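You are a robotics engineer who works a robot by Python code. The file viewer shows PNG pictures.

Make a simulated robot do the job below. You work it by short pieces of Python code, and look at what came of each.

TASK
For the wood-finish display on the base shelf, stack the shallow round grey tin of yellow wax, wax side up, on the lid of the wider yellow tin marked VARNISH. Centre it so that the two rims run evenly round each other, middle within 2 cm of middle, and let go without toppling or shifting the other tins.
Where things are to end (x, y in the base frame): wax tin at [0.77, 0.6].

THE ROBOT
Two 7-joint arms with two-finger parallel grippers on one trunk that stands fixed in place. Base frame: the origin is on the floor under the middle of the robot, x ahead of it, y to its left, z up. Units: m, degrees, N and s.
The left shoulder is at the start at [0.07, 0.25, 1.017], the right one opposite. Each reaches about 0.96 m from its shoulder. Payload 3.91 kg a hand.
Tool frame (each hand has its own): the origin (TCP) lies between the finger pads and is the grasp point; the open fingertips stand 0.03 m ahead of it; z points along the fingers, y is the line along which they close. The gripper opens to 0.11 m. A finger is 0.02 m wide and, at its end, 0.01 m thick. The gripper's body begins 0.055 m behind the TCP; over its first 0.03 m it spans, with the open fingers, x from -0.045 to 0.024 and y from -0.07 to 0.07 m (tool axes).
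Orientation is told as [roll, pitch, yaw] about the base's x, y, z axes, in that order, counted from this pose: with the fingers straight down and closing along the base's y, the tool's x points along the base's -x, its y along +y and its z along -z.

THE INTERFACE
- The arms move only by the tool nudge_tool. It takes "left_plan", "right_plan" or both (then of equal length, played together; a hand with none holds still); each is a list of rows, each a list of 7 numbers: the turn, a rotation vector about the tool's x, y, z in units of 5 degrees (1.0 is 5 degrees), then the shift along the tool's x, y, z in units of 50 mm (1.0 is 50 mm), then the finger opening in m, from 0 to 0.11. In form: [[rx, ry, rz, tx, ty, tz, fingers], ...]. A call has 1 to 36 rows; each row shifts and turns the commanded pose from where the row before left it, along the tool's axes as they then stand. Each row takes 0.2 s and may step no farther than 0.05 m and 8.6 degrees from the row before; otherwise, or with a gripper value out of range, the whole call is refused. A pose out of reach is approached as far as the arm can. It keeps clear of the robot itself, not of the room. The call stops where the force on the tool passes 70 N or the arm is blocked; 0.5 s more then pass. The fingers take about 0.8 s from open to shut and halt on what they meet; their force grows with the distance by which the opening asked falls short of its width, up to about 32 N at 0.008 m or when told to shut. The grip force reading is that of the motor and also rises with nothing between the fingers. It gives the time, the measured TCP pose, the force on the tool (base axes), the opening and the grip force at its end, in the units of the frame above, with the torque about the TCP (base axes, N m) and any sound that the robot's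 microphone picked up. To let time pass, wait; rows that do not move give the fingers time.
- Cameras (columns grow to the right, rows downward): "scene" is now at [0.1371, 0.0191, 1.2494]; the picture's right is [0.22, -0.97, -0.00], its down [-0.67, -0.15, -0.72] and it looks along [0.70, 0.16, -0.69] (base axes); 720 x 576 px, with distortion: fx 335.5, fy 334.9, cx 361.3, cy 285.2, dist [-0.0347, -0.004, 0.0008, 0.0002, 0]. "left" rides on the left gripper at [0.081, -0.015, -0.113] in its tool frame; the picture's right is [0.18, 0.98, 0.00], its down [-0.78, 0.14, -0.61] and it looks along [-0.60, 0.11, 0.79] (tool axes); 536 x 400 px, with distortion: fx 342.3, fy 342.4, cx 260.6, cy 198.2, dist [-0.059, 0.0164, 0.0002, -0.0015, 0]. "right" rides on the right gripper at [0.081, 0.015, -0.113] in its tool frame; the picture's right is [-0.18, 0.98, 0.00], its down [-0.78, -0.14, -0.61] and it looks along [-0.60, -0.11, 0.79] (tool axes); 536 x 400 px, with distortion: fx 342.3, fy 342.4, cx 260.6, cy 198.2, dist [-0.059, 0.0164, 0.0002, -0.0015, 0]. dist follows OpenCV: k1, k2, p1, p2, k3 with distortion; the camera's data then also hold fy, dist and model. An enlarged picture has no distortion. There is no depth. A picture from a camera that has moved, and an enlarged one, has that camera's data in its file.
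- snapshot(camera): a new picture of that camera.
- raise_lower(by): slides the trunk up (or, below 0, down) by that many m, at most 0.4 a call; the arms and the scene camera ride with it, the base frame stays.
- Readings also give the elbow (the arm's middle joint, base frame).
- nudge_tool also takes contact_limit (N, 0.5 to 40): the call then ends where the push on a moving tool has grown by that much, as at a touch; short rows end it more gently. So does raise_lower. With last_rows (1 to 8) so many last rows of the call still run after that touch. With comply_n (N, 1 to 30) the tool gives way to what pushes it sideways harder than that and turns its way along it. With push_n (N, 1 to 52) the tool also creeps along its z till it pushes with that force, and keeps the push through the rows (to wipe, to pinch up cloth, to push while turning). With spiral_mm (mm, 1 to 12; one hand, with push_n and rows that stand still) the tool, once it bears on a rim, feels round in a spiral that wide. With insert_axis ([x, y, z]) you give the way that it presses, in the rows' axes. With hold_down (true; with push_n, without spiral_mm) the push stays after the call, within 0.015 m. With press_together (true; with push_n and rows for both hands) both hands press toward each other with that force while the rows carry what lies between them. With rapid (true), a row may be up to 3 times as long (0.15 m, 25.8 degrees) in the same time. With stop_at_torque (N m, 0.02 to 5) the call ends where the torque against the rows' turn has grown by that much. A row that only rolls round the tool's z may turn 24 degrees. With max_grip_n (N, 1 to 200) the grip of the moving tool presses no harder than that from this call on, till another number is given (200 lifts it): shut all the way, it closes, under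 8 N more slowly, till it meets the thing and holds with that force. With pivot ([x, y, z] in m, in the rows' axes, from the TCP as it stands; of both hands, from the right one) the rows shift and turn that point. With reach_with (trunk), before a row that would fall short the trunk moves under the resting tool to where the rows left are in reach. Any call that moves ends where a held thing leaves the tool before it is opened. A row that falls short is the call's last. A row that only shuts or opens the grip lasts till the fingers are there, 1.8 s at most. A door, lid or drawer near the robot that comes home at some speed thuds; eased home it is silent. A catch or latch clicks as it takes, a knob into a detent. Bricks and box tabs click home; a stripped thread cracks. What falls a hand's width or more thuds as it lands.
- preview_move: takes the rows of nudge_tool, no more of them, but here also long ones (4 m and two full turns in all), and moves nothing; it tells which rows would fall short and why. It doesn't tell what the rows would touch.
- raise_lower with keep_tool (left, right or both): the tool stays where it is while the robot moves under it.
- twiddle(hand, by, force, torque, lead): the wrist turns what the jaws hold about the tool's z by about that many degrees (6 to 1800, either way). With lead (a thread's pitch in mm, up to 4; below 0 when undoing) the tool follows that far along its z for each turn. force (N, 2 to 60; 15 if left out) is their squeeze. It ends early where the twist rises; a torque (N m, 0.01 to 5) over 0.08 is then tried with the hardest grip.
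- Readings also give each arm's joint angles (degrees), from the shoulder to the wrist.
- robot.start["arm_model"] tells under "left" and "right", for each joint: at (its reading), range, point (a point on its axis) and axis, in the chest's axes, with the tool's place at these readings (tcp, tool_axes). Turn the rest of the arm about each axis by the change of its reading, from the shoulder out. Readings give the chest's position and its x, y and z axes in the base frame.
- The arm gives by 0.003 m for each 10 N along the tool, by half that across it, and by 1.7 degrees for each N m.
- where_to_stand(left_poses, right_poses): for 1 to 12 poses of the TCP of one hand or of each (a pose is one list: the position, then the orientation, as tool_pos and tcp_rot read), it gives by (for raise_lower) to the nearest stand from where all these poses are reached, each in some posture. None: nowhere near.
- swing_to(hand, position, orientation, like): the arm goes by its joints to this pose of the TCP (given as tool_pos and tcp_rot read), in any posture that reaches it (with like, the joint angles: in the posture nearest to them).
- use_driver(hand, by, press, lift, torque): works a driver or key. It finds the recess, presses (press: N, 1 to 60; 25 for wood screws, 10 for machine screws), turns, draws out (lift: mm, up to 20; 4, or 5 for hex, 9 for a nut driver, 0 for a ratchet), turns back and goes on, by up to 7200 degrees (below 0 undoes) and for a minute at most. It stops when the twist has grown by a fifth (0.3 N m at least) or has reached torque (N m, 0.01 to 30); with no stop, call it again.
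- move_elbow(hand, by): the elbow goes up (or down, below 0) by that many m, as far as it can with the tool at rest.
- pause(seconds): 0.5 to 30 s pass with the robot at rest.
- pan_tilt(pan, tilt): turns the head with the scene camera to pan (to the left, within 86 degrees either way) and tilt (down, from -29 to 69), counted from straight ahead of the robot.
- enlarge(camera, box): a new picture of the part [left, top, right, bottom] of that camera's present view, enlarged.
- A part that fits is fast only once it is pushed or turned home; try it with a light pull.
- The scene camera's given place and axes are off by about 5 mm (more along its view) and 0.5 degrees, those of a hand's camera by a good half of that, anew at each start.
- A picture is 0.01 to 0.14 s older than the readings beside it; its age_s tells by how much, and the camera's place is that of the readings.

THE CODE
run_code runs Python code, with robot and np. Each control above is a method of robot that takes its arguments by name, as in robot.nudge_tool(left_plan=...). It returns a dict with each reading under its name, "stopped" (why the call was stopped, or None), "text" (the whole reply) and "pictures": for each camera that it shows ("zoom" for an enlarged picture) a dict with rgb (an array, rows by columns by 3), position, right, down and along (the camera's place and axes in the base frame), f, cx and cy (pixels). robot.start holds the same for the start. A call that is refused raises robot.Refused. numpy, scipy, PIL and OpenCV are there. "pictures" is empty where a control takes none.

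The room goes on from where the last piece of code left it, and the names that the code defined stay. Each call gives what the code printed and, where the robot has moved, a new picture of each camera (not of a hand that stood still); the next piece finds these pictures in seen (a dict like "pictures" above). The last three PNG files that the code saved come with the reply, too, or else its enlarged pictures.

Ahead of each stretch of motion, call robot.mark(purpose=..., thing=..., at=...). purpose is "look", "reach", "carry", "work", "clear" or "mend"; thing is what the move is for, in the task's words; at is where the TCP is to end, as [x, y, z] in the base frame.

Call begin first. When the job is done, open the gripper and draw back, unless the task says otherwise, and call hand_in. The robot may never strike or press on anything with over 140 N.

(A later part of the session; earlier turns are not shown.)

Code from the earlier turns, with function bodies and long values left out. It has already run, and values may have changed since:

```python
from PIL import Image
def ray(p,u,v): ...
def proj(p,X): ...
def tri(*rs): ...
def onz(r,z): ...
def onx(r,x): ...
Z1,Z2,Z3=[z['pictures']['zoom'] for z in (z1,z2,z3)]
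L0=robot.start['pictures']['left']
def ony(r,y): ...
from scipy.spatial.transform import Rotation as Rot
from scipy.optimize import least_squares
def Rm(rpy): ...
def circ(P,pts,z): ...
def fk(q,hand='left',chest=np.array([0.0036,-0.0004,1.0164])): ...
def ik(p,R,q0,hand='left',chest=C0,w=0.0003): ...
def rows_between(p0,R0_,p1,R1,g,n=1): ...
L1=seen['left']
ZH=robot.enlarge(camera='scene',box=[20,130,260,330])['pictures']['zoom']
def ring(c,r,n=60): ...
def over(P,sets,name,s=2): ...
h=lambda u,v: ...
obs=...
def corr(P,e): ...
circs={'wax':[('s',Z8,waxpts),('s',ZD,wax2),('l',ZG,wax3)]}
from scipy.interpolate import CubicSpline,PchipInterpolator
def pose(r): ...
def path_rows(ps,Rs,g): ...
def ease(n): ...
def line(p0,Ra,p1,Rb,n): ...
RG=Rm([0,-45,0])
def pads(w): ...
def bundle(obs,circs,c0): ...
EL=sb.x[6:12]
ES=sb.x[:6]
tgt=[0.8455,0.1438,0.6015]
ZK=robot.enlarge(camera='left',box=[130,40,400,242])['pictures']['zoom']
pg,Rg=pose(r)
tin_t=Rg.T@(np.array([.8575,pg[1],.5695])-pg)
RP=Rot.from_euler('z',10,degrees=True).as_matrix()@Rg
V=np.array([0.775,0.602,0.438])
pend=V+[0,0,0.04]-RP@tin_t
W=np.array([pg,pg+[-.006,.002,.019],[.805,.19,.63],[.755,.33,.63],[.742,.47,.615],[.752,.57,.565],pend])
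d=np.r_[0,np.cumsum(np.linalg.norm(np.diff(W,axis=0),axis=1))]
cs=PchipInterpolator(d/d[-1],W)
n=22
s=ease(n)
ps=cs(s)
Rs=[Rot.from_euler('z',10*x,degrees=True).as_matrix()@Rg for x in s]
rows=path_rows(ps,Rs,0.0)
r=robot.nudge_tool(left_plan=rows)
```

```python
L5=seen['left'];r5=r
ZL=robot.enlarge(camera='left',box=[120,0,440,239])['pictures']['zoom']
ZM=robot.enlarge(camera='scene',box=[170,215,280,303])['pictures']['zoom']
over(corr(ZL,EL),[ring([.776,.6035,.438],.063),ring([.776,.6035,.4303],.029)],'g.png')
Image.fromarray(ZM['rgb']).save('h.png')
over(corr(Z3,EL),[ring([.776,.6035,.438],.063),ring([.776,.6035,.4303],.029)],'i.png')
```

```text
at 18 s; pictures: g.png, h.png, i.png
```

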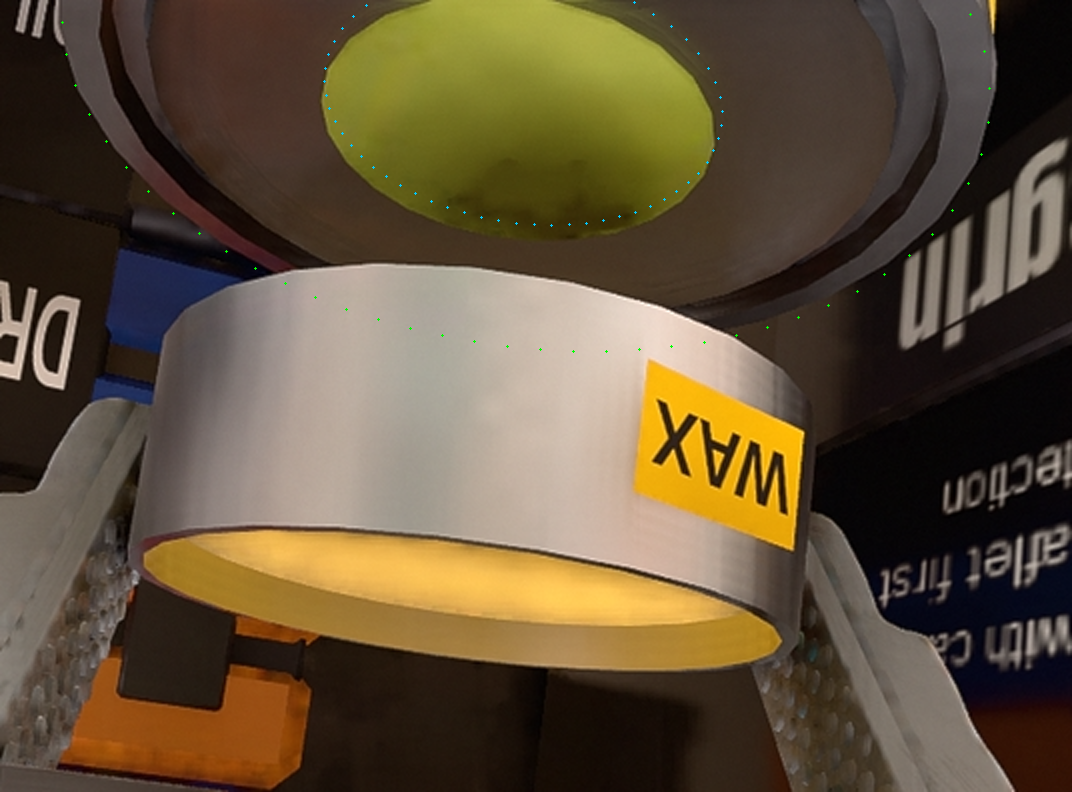

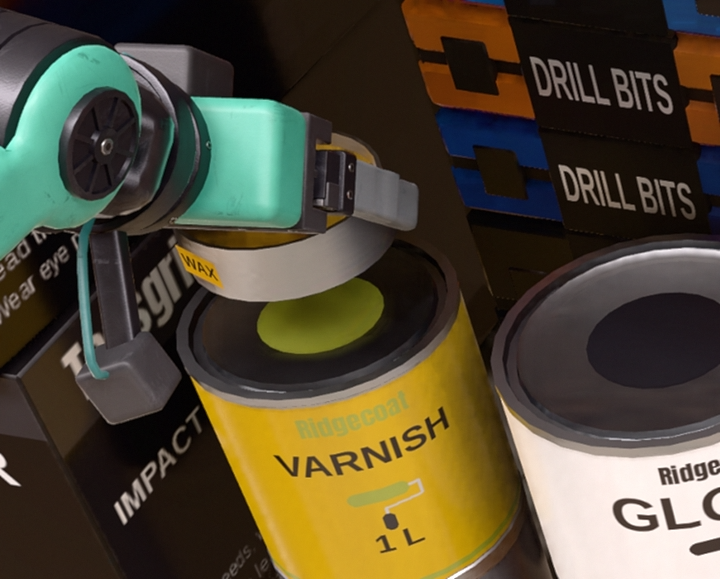

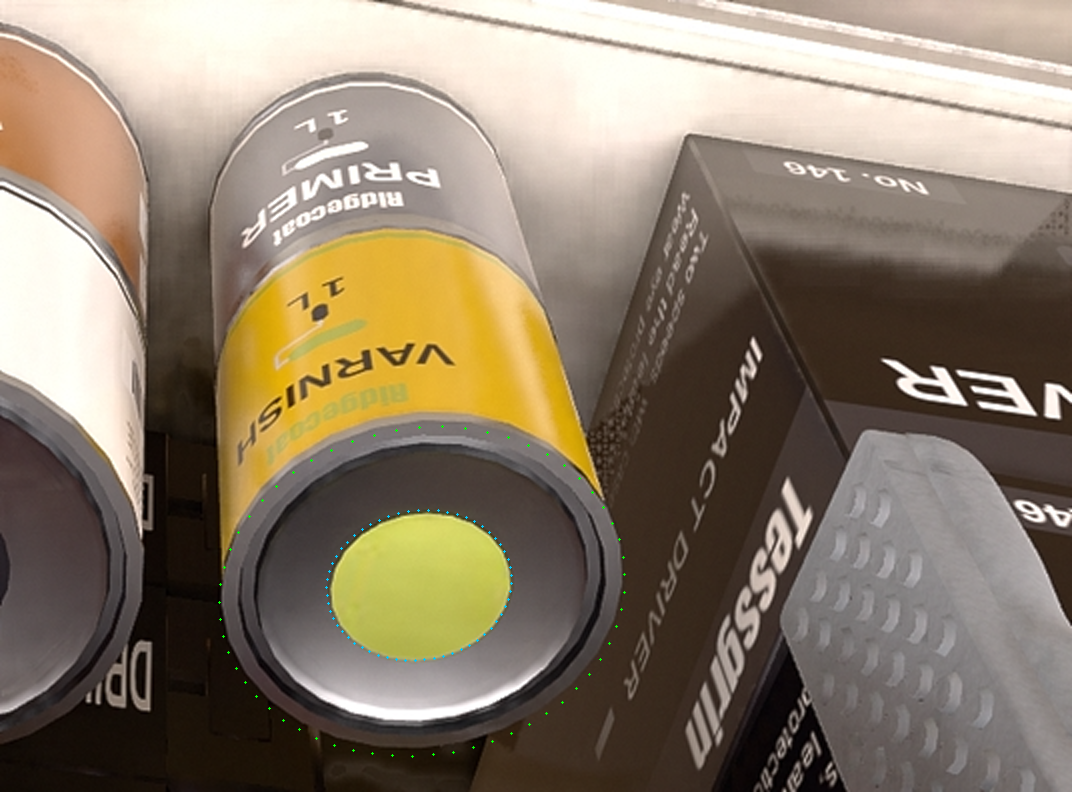

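```python
circs['dot']=[('l',ZL,[h(*p) for p in [(322,97),(331,54),(364,18),(339,141),(380,183),(440,217),(510,237),(580,239),(645,223),(693,188),(714,142),(708,96),(675,53),(621,18)]]),
 ('l',Z3,[h(*p) for p in [(331,592),(350,545),(425,512),(490,535),(511,582),(485,635),(415,660),(350,636)]]),
 ('s',ZM,[(257,324),(272,346),(308,354),(360,339),(384,305),(372,285)])]
circs['rim']=[('l',ZL,[h(*p) for p in [(65,10),(80,75),(130,155),(200,225),(780,312),(880,266),(950,203),(989,122),(996,45)]]),
 ('l',Z3,[h(*p) for p in [(222,600),(245,675),(320,730),(420,747),(520,720),(590,660),(620,575)]])]
sb=bundle(obs,circs,[[.857,.144,.598,.045],[.857,.144,.569,.045],[.775,.602,.433,.028],[.775,.602,.437,.063]])
EL=sb.x[6:12];ES=sb.x[:6]
# held tin in the same camera model
top=[h(*p) for p in [(131,555),(175,532),(300,524),(450,533),(600,560),(720,596),(785,630),(790,650),(740,665),(650,670),(500,660),(350,637),(200,602)]]
bot=[h(*p) for p in [(165,335),(186,308),(232,285),(300,269),(380,263),(470,267),(565,282),(655,305),(730,335),(782,369),(808,398)]]
def cres(P,C,rad,pts):
    U=proj(P,ring(C,rad,721));d=[]
    for p in pts:
        k=np.argmin(np.linalg.norm(U[:-1]-p,axis=1));t=U[k+1]-U[k];t/=np.linalg.norm(t);w=np.array(p)-U[k];d.append(t[0]*w[1]-t[1]*w[0])
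    return np.array(d)
p5,R5=pose(r);c=p5+R5@tin_t;P=corr(ZL,EL)
s=least_squares(lambda x:np.r_[cres(P,x[:3],.045,bot),cres(P,x[:3]+[0,0,x[3]],.045,top)],np.r_[c,.028],x_scale=.005)
print(c,s.x,s.cost)
```

```text
cost 15.768734171949706 scene [ 0.0006  0.0005 -0.0073] [-0.161  -0.082  -0.5065] left [ 0.0013 -0.0027 -0.0023] [-0.1672  0.1165 -0.1444]
holes [0.7987 0.1425 0.5604] [0.0023 0.001  0.0015]
lbr [0.8135 0.1548 0.5759] [0.0029 0.0009 0.0015]
ltr [0.8135 0.1549 0.5898] [0.0027 0.0009 0.0013]
ltl [0.8234 0.1764 0.5905] [0.0025 0.001  0.0012]
no [0.8213 0.1235 0.5621] [0.003  0.0008 0.0017]
rect [0.7935 0.2026 0.5614] [0.0023 0.0011 0.0015]
varn [0.7749 0.6031 0.4318] [0.0037 0.0026 0.0043]
gloss [0.7877 0.4379 0.4397] [0.0036 0.0023 0.0042]
joint [0.6758 0.2749 0.149 ] [0.0033 0.0017 0.006 ]
frag [0.5912 0.686  0.3244] [0.0042 0.0054 0.0098]
wax [0.8575 0.1438 0.5978 0.0449] [0.0017 0.0008 0.0008 0.0003]
waxbot [0.8579 0.1439 0.5695 0.0449] [0.0023 0.0008 0.0011 0.0008]
dot [0.7743 0.6028 0.4339 0.0284] [0.0023 0.0011 0.0018 0.0005]
rim [0.7736 0.603  0.4371 0.0624] [0.0022 0.0011 0.0018 0.001 ]
[0.7753 0.6023 0.4779] [0.7773 0.6048 0.476  0.0285] 7.822239812051938
at 18 s; pictures: none, as the robot has not moved
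```

```python
dzs=np.array([0,.004,.012,.021,.029,.034,.0365,.038,.0395,.041,.0425,.044,.0455])
lat=np.array([-0.003,-0.0018,0])
ps=[p5+lat*min(1,d/.029)-[0,0,d] for d in dzs]
robot.mark(purpose='carry',thing='wax tin',at=[float(x) for x in p5+lat-[0,0,.04]])
r=robot.nudge_tool(left_plan=path_rows(ps,[R5]*len(ps),0.0),contact_limit=3);print(r['text'])
```

```text
time: 20.7
left_tool_pos: [0.7618, 0.5995, 0.471]
left_tcp_rot: [0.0, -44.9, 9.7]
left_force: [0.1, 0.2, -1.3]
left_torque: [0.03, 0.01, 0.0]
left_grip_width: 0.0897
left_finger_force: 19.1
left_joint angles: [43.0, 51.0, -40.9, 61.0, 52.0, -40.0, 13.6]
left_elbow: [0.2635, 0.5525, 0.655]
right_tool_pos: [0.5984, -0.425, 0.8051]
right_tcp_rot: [0.0, 0.1, 0.0]
right_force: [0.2, -0.9, 0.5]
right_torque: [-0.04, 0.02, 0.01]
right_grip_width: 0.1101
right_finger_force: 0.1
right_joint angles: [99.2, 59.8, -78.8, 89.0, -85.5, 109.1, -149.5]
right_elbow: [0.2846, -0.588, 0.8742]
left joints allow a turn about the tool's z of: [200.0, -270.0]
trunk travel left (down, up): [-0.271, 0.669]
chest position: [0.0034, -0.0, 0.8358]
chest axes: [[1.0, 0.0, -0.0039], [0.0, 1.0, -0.0003], [0.0039, 0.0003, 1.0]]
head pan, tilt: [12.9, 43.5]
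stopped in row 11 (left hand): the force on the tool changed by as much as was asked; the commanded pose now lies on the row's line, as far along as the tool got
at 21 s; pictures: scene, left
```

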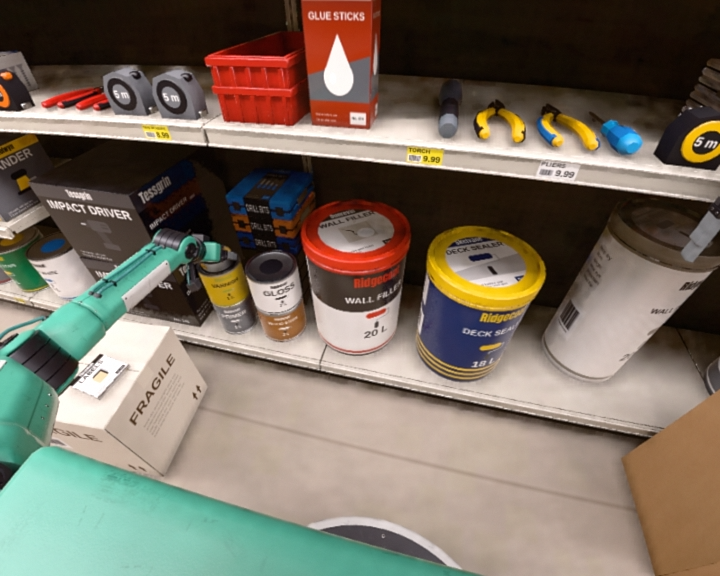

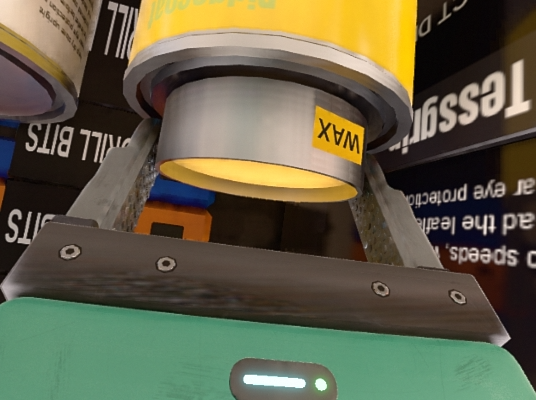

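```python
r6=r
ZN=robot.enlarge(camera='left',box=[110,0,430,239])['pictures']['zoom']
ZO=robot.enlarge(camera='scene',box=[170,225,280,313])['pictures']['zoom']
over(corr(ZN,EL),[ring([.7738,.603,.4371],.0624)],'g.png')
Image.fromarray(ZO['rgb']).save('h.png')
p6,R6=pose(r);print(p6+R6@R5.T@(s.x[:3]-p5))
```

```text
[0.7742 0.6038 0.4368]
at 21 s; pictures: g.png, h.png
```

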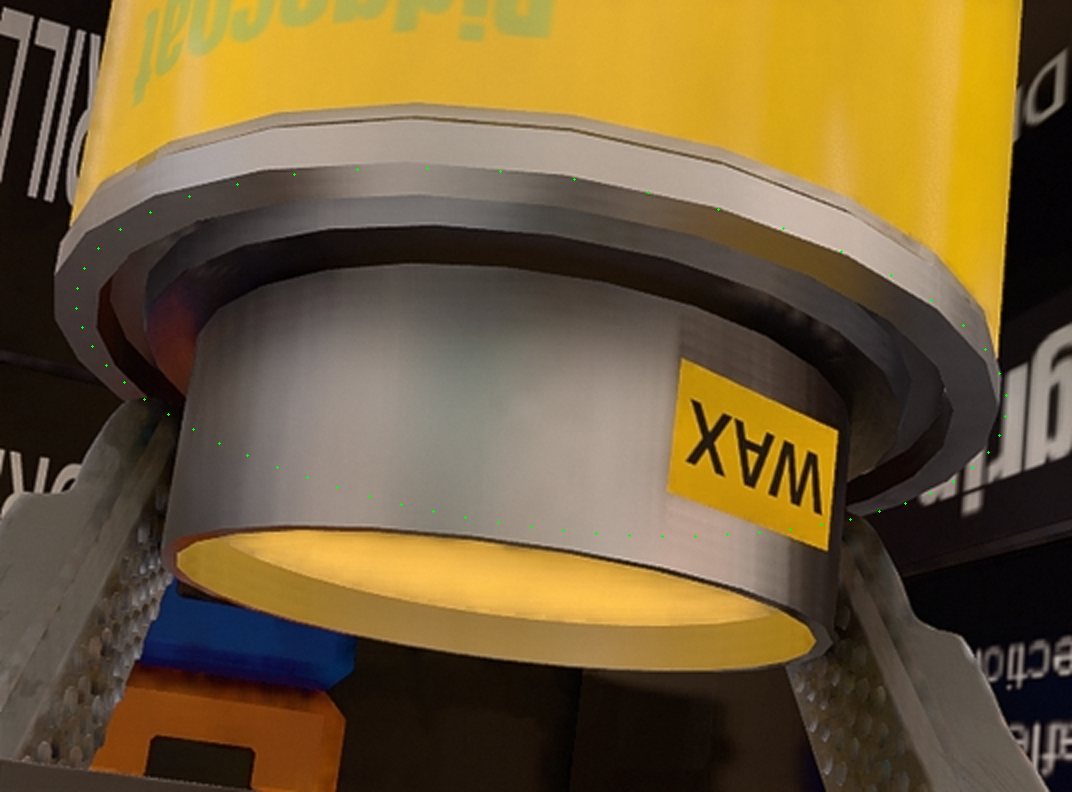

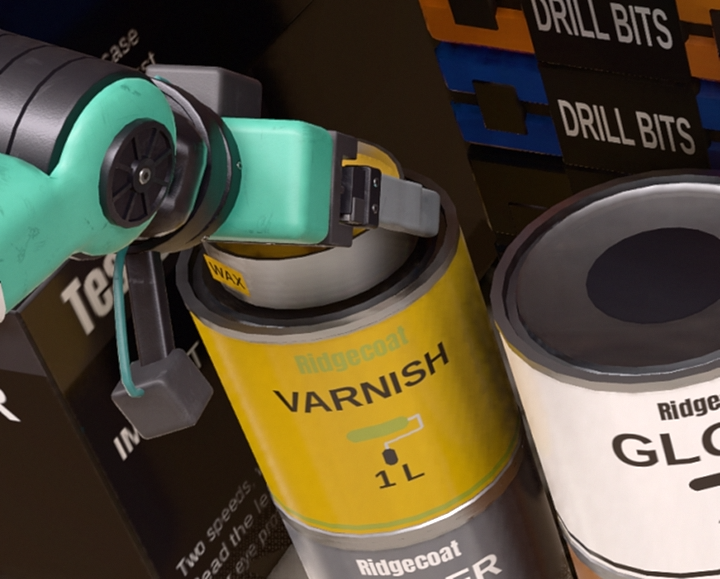

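```python
tgt=np.array([0.59,0.585,0.58])
robot.mark(purpose='clear',thing='wax tin',at=[float(x) for x in tgt])
r=robot.nudge_tool(left_plan=[[0,0,0,0,0,0,0.11]]);print(r['left_grip_width'],r['left_force'],r['stopped'])
if r['left_grip_width']>0.106:
    p7,R7=pose(r)
    W=np.array([p7,p7-0.04*R7[:,2],p7-0.08*R7[:,2],tgt])
    d=np.r_[0,np.cumsum(np.linalg.norm(np.diff(W,axis=0),axis=1))];ps=PchipInterpolator(d/d[-1],W)(ease(10))
    r=robot.nudge_tool(left_plan=path_rows(ps,[R7]*len(ps),0.11));print(r['text'])
```

```text
0.1098 [-0.1, 0.3, -0.1] None
time: 23.9
left_tool_pos: [0.5882, 0.5818, 0.5798]
left_tcp_rot: [0.0, -44.9, 9.7]
left_force: [-0.5, 0.6, -0.7]
left_torque: [0.0, 0.03, 0.02]
left_grip_width: 0.1098
left_finger_force: 0.1
left_joint angles: [20.2, 84.5, -33.8, 103.7, 52.0, -40.2, 43.1]
left_elbow: [0.1016, 0.6456, 0.7949]
right_tool_pos: [0.5983, -0.4248, 0.8053]
right_tcp_rot: [0.0, 0.1, 0.0]
right_force: [0.3, -0.1, 0.2]
right_torque: [0.02, 0.01, -0.01]
right_grip_width: 0.1101
right_finger_force: 0.0
right_joint angles: [99.2, 59.7, -78.8, 88.9, -85.6, 109.1, -149.6]
right_elbow: [0.282, -0.5859, 0.8751]
left joints allow a turn about the tool's z of: [210.0, -310.0]
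trunk travel left (down, up): [-0.271, 0.669]
chest position: [0.0021, -0.0002, 0.8347]
chest axes: [[1.0, 0.0, -0.0031], [0.0, 1.0, -0.0004], [0.0031, 0.0004, 1.0]]
head pan, tilt: [12.9, 43.5]
at 24 s; pictures: scene, left
```

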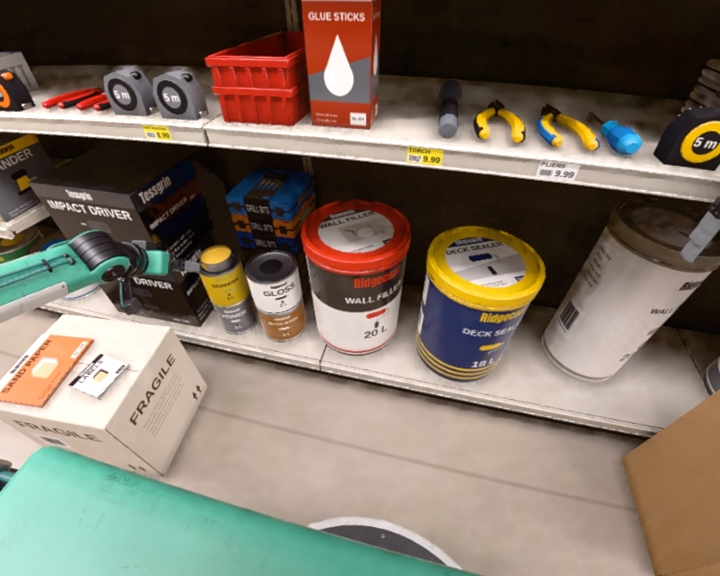

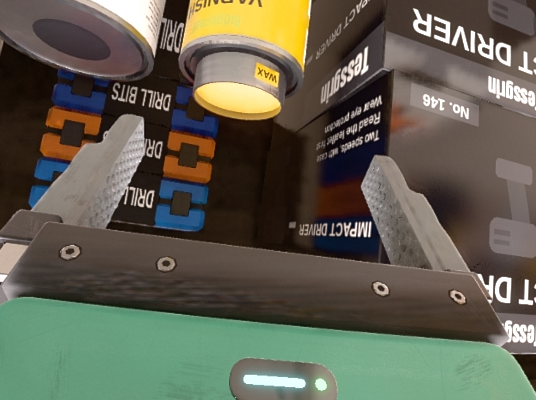

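```python
ZP=robot.enlarge(camera='left',box=[160,10,320,130])['pictures']['zoom']
ZQ=robot.enlarge(camera='scene',box=[180,230,320,342])['pictures']['zoom']
sets=[ring([.774,.602,.437],.063),ring([.774,.602,.4655],.045)]
over(corr(ZP,EL),sets,'g.png');over(corr(ZQ,ES),sets,'h.png')
```

```text
at 24 s; pictures: g.png, h.png
```

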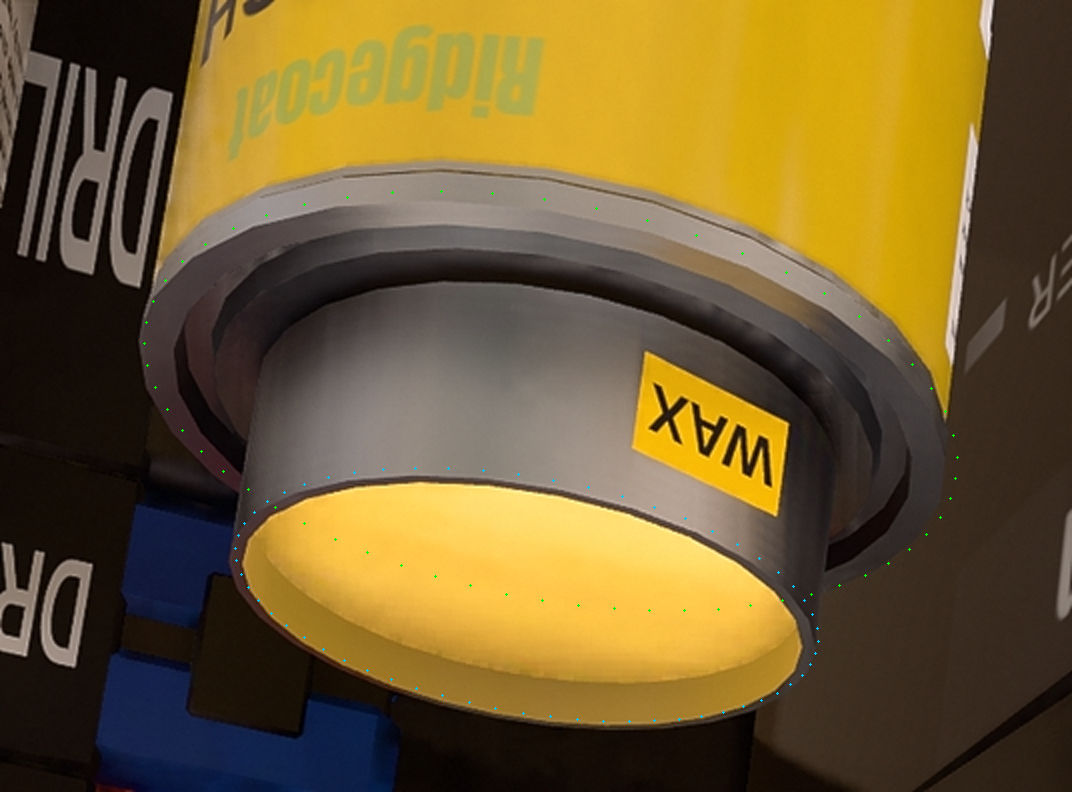

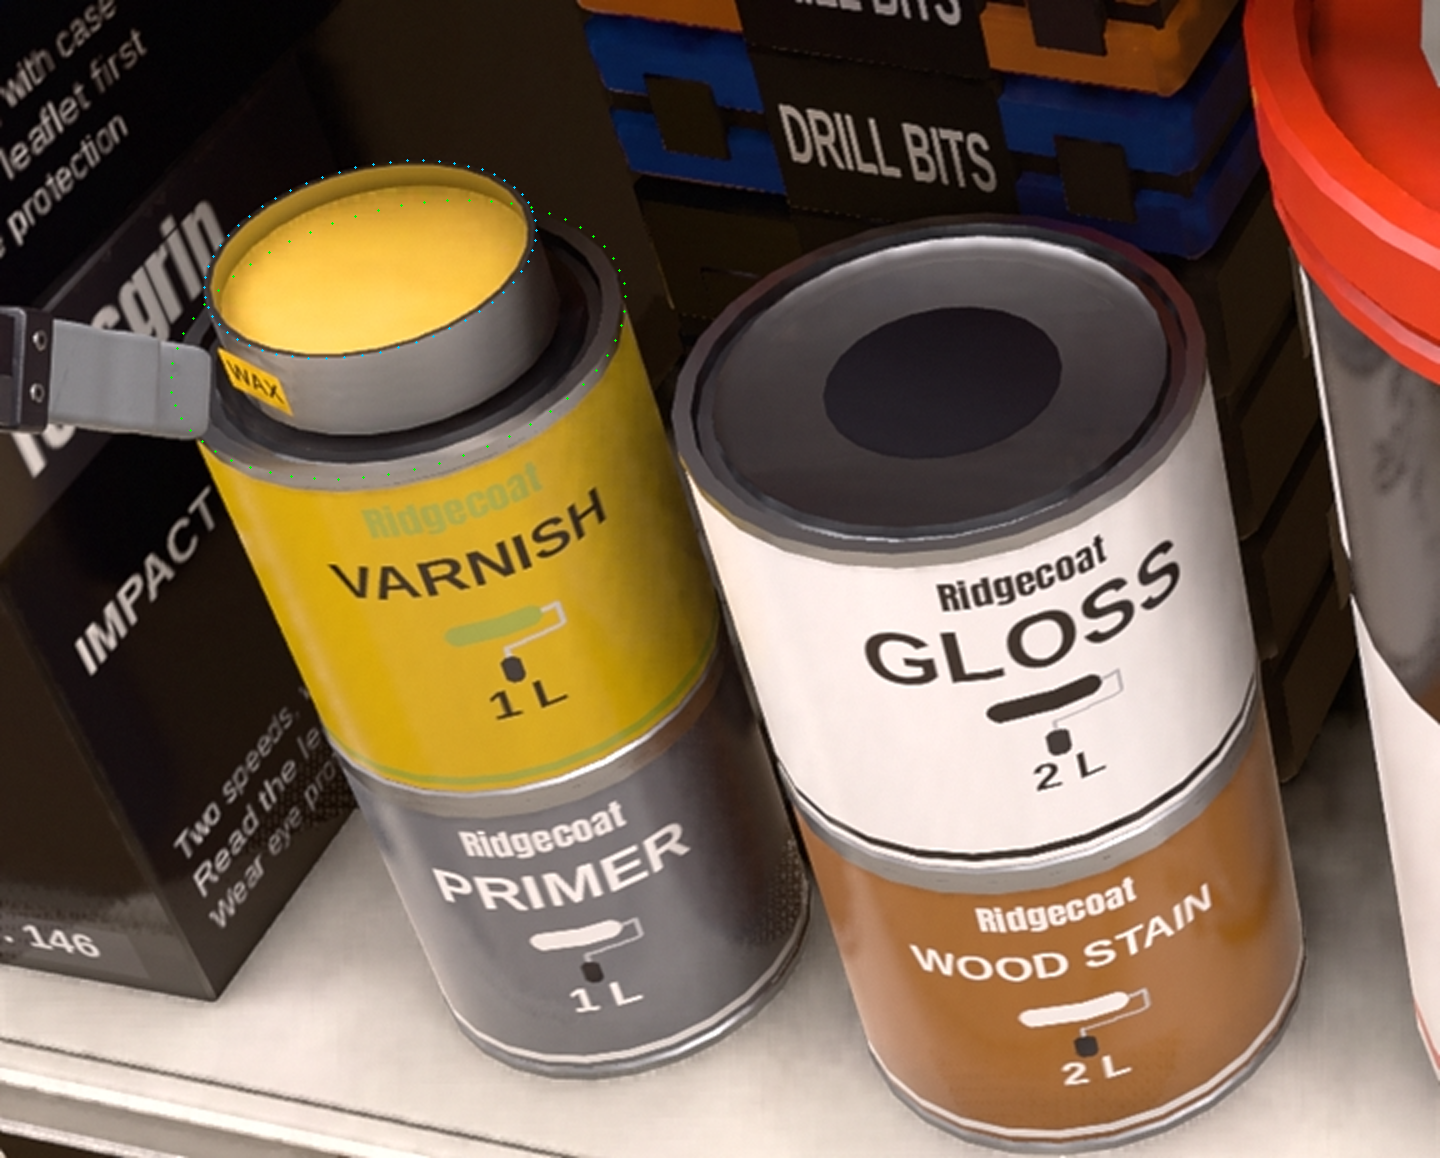

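Request:
hand_in()

```text
Handed in.
```

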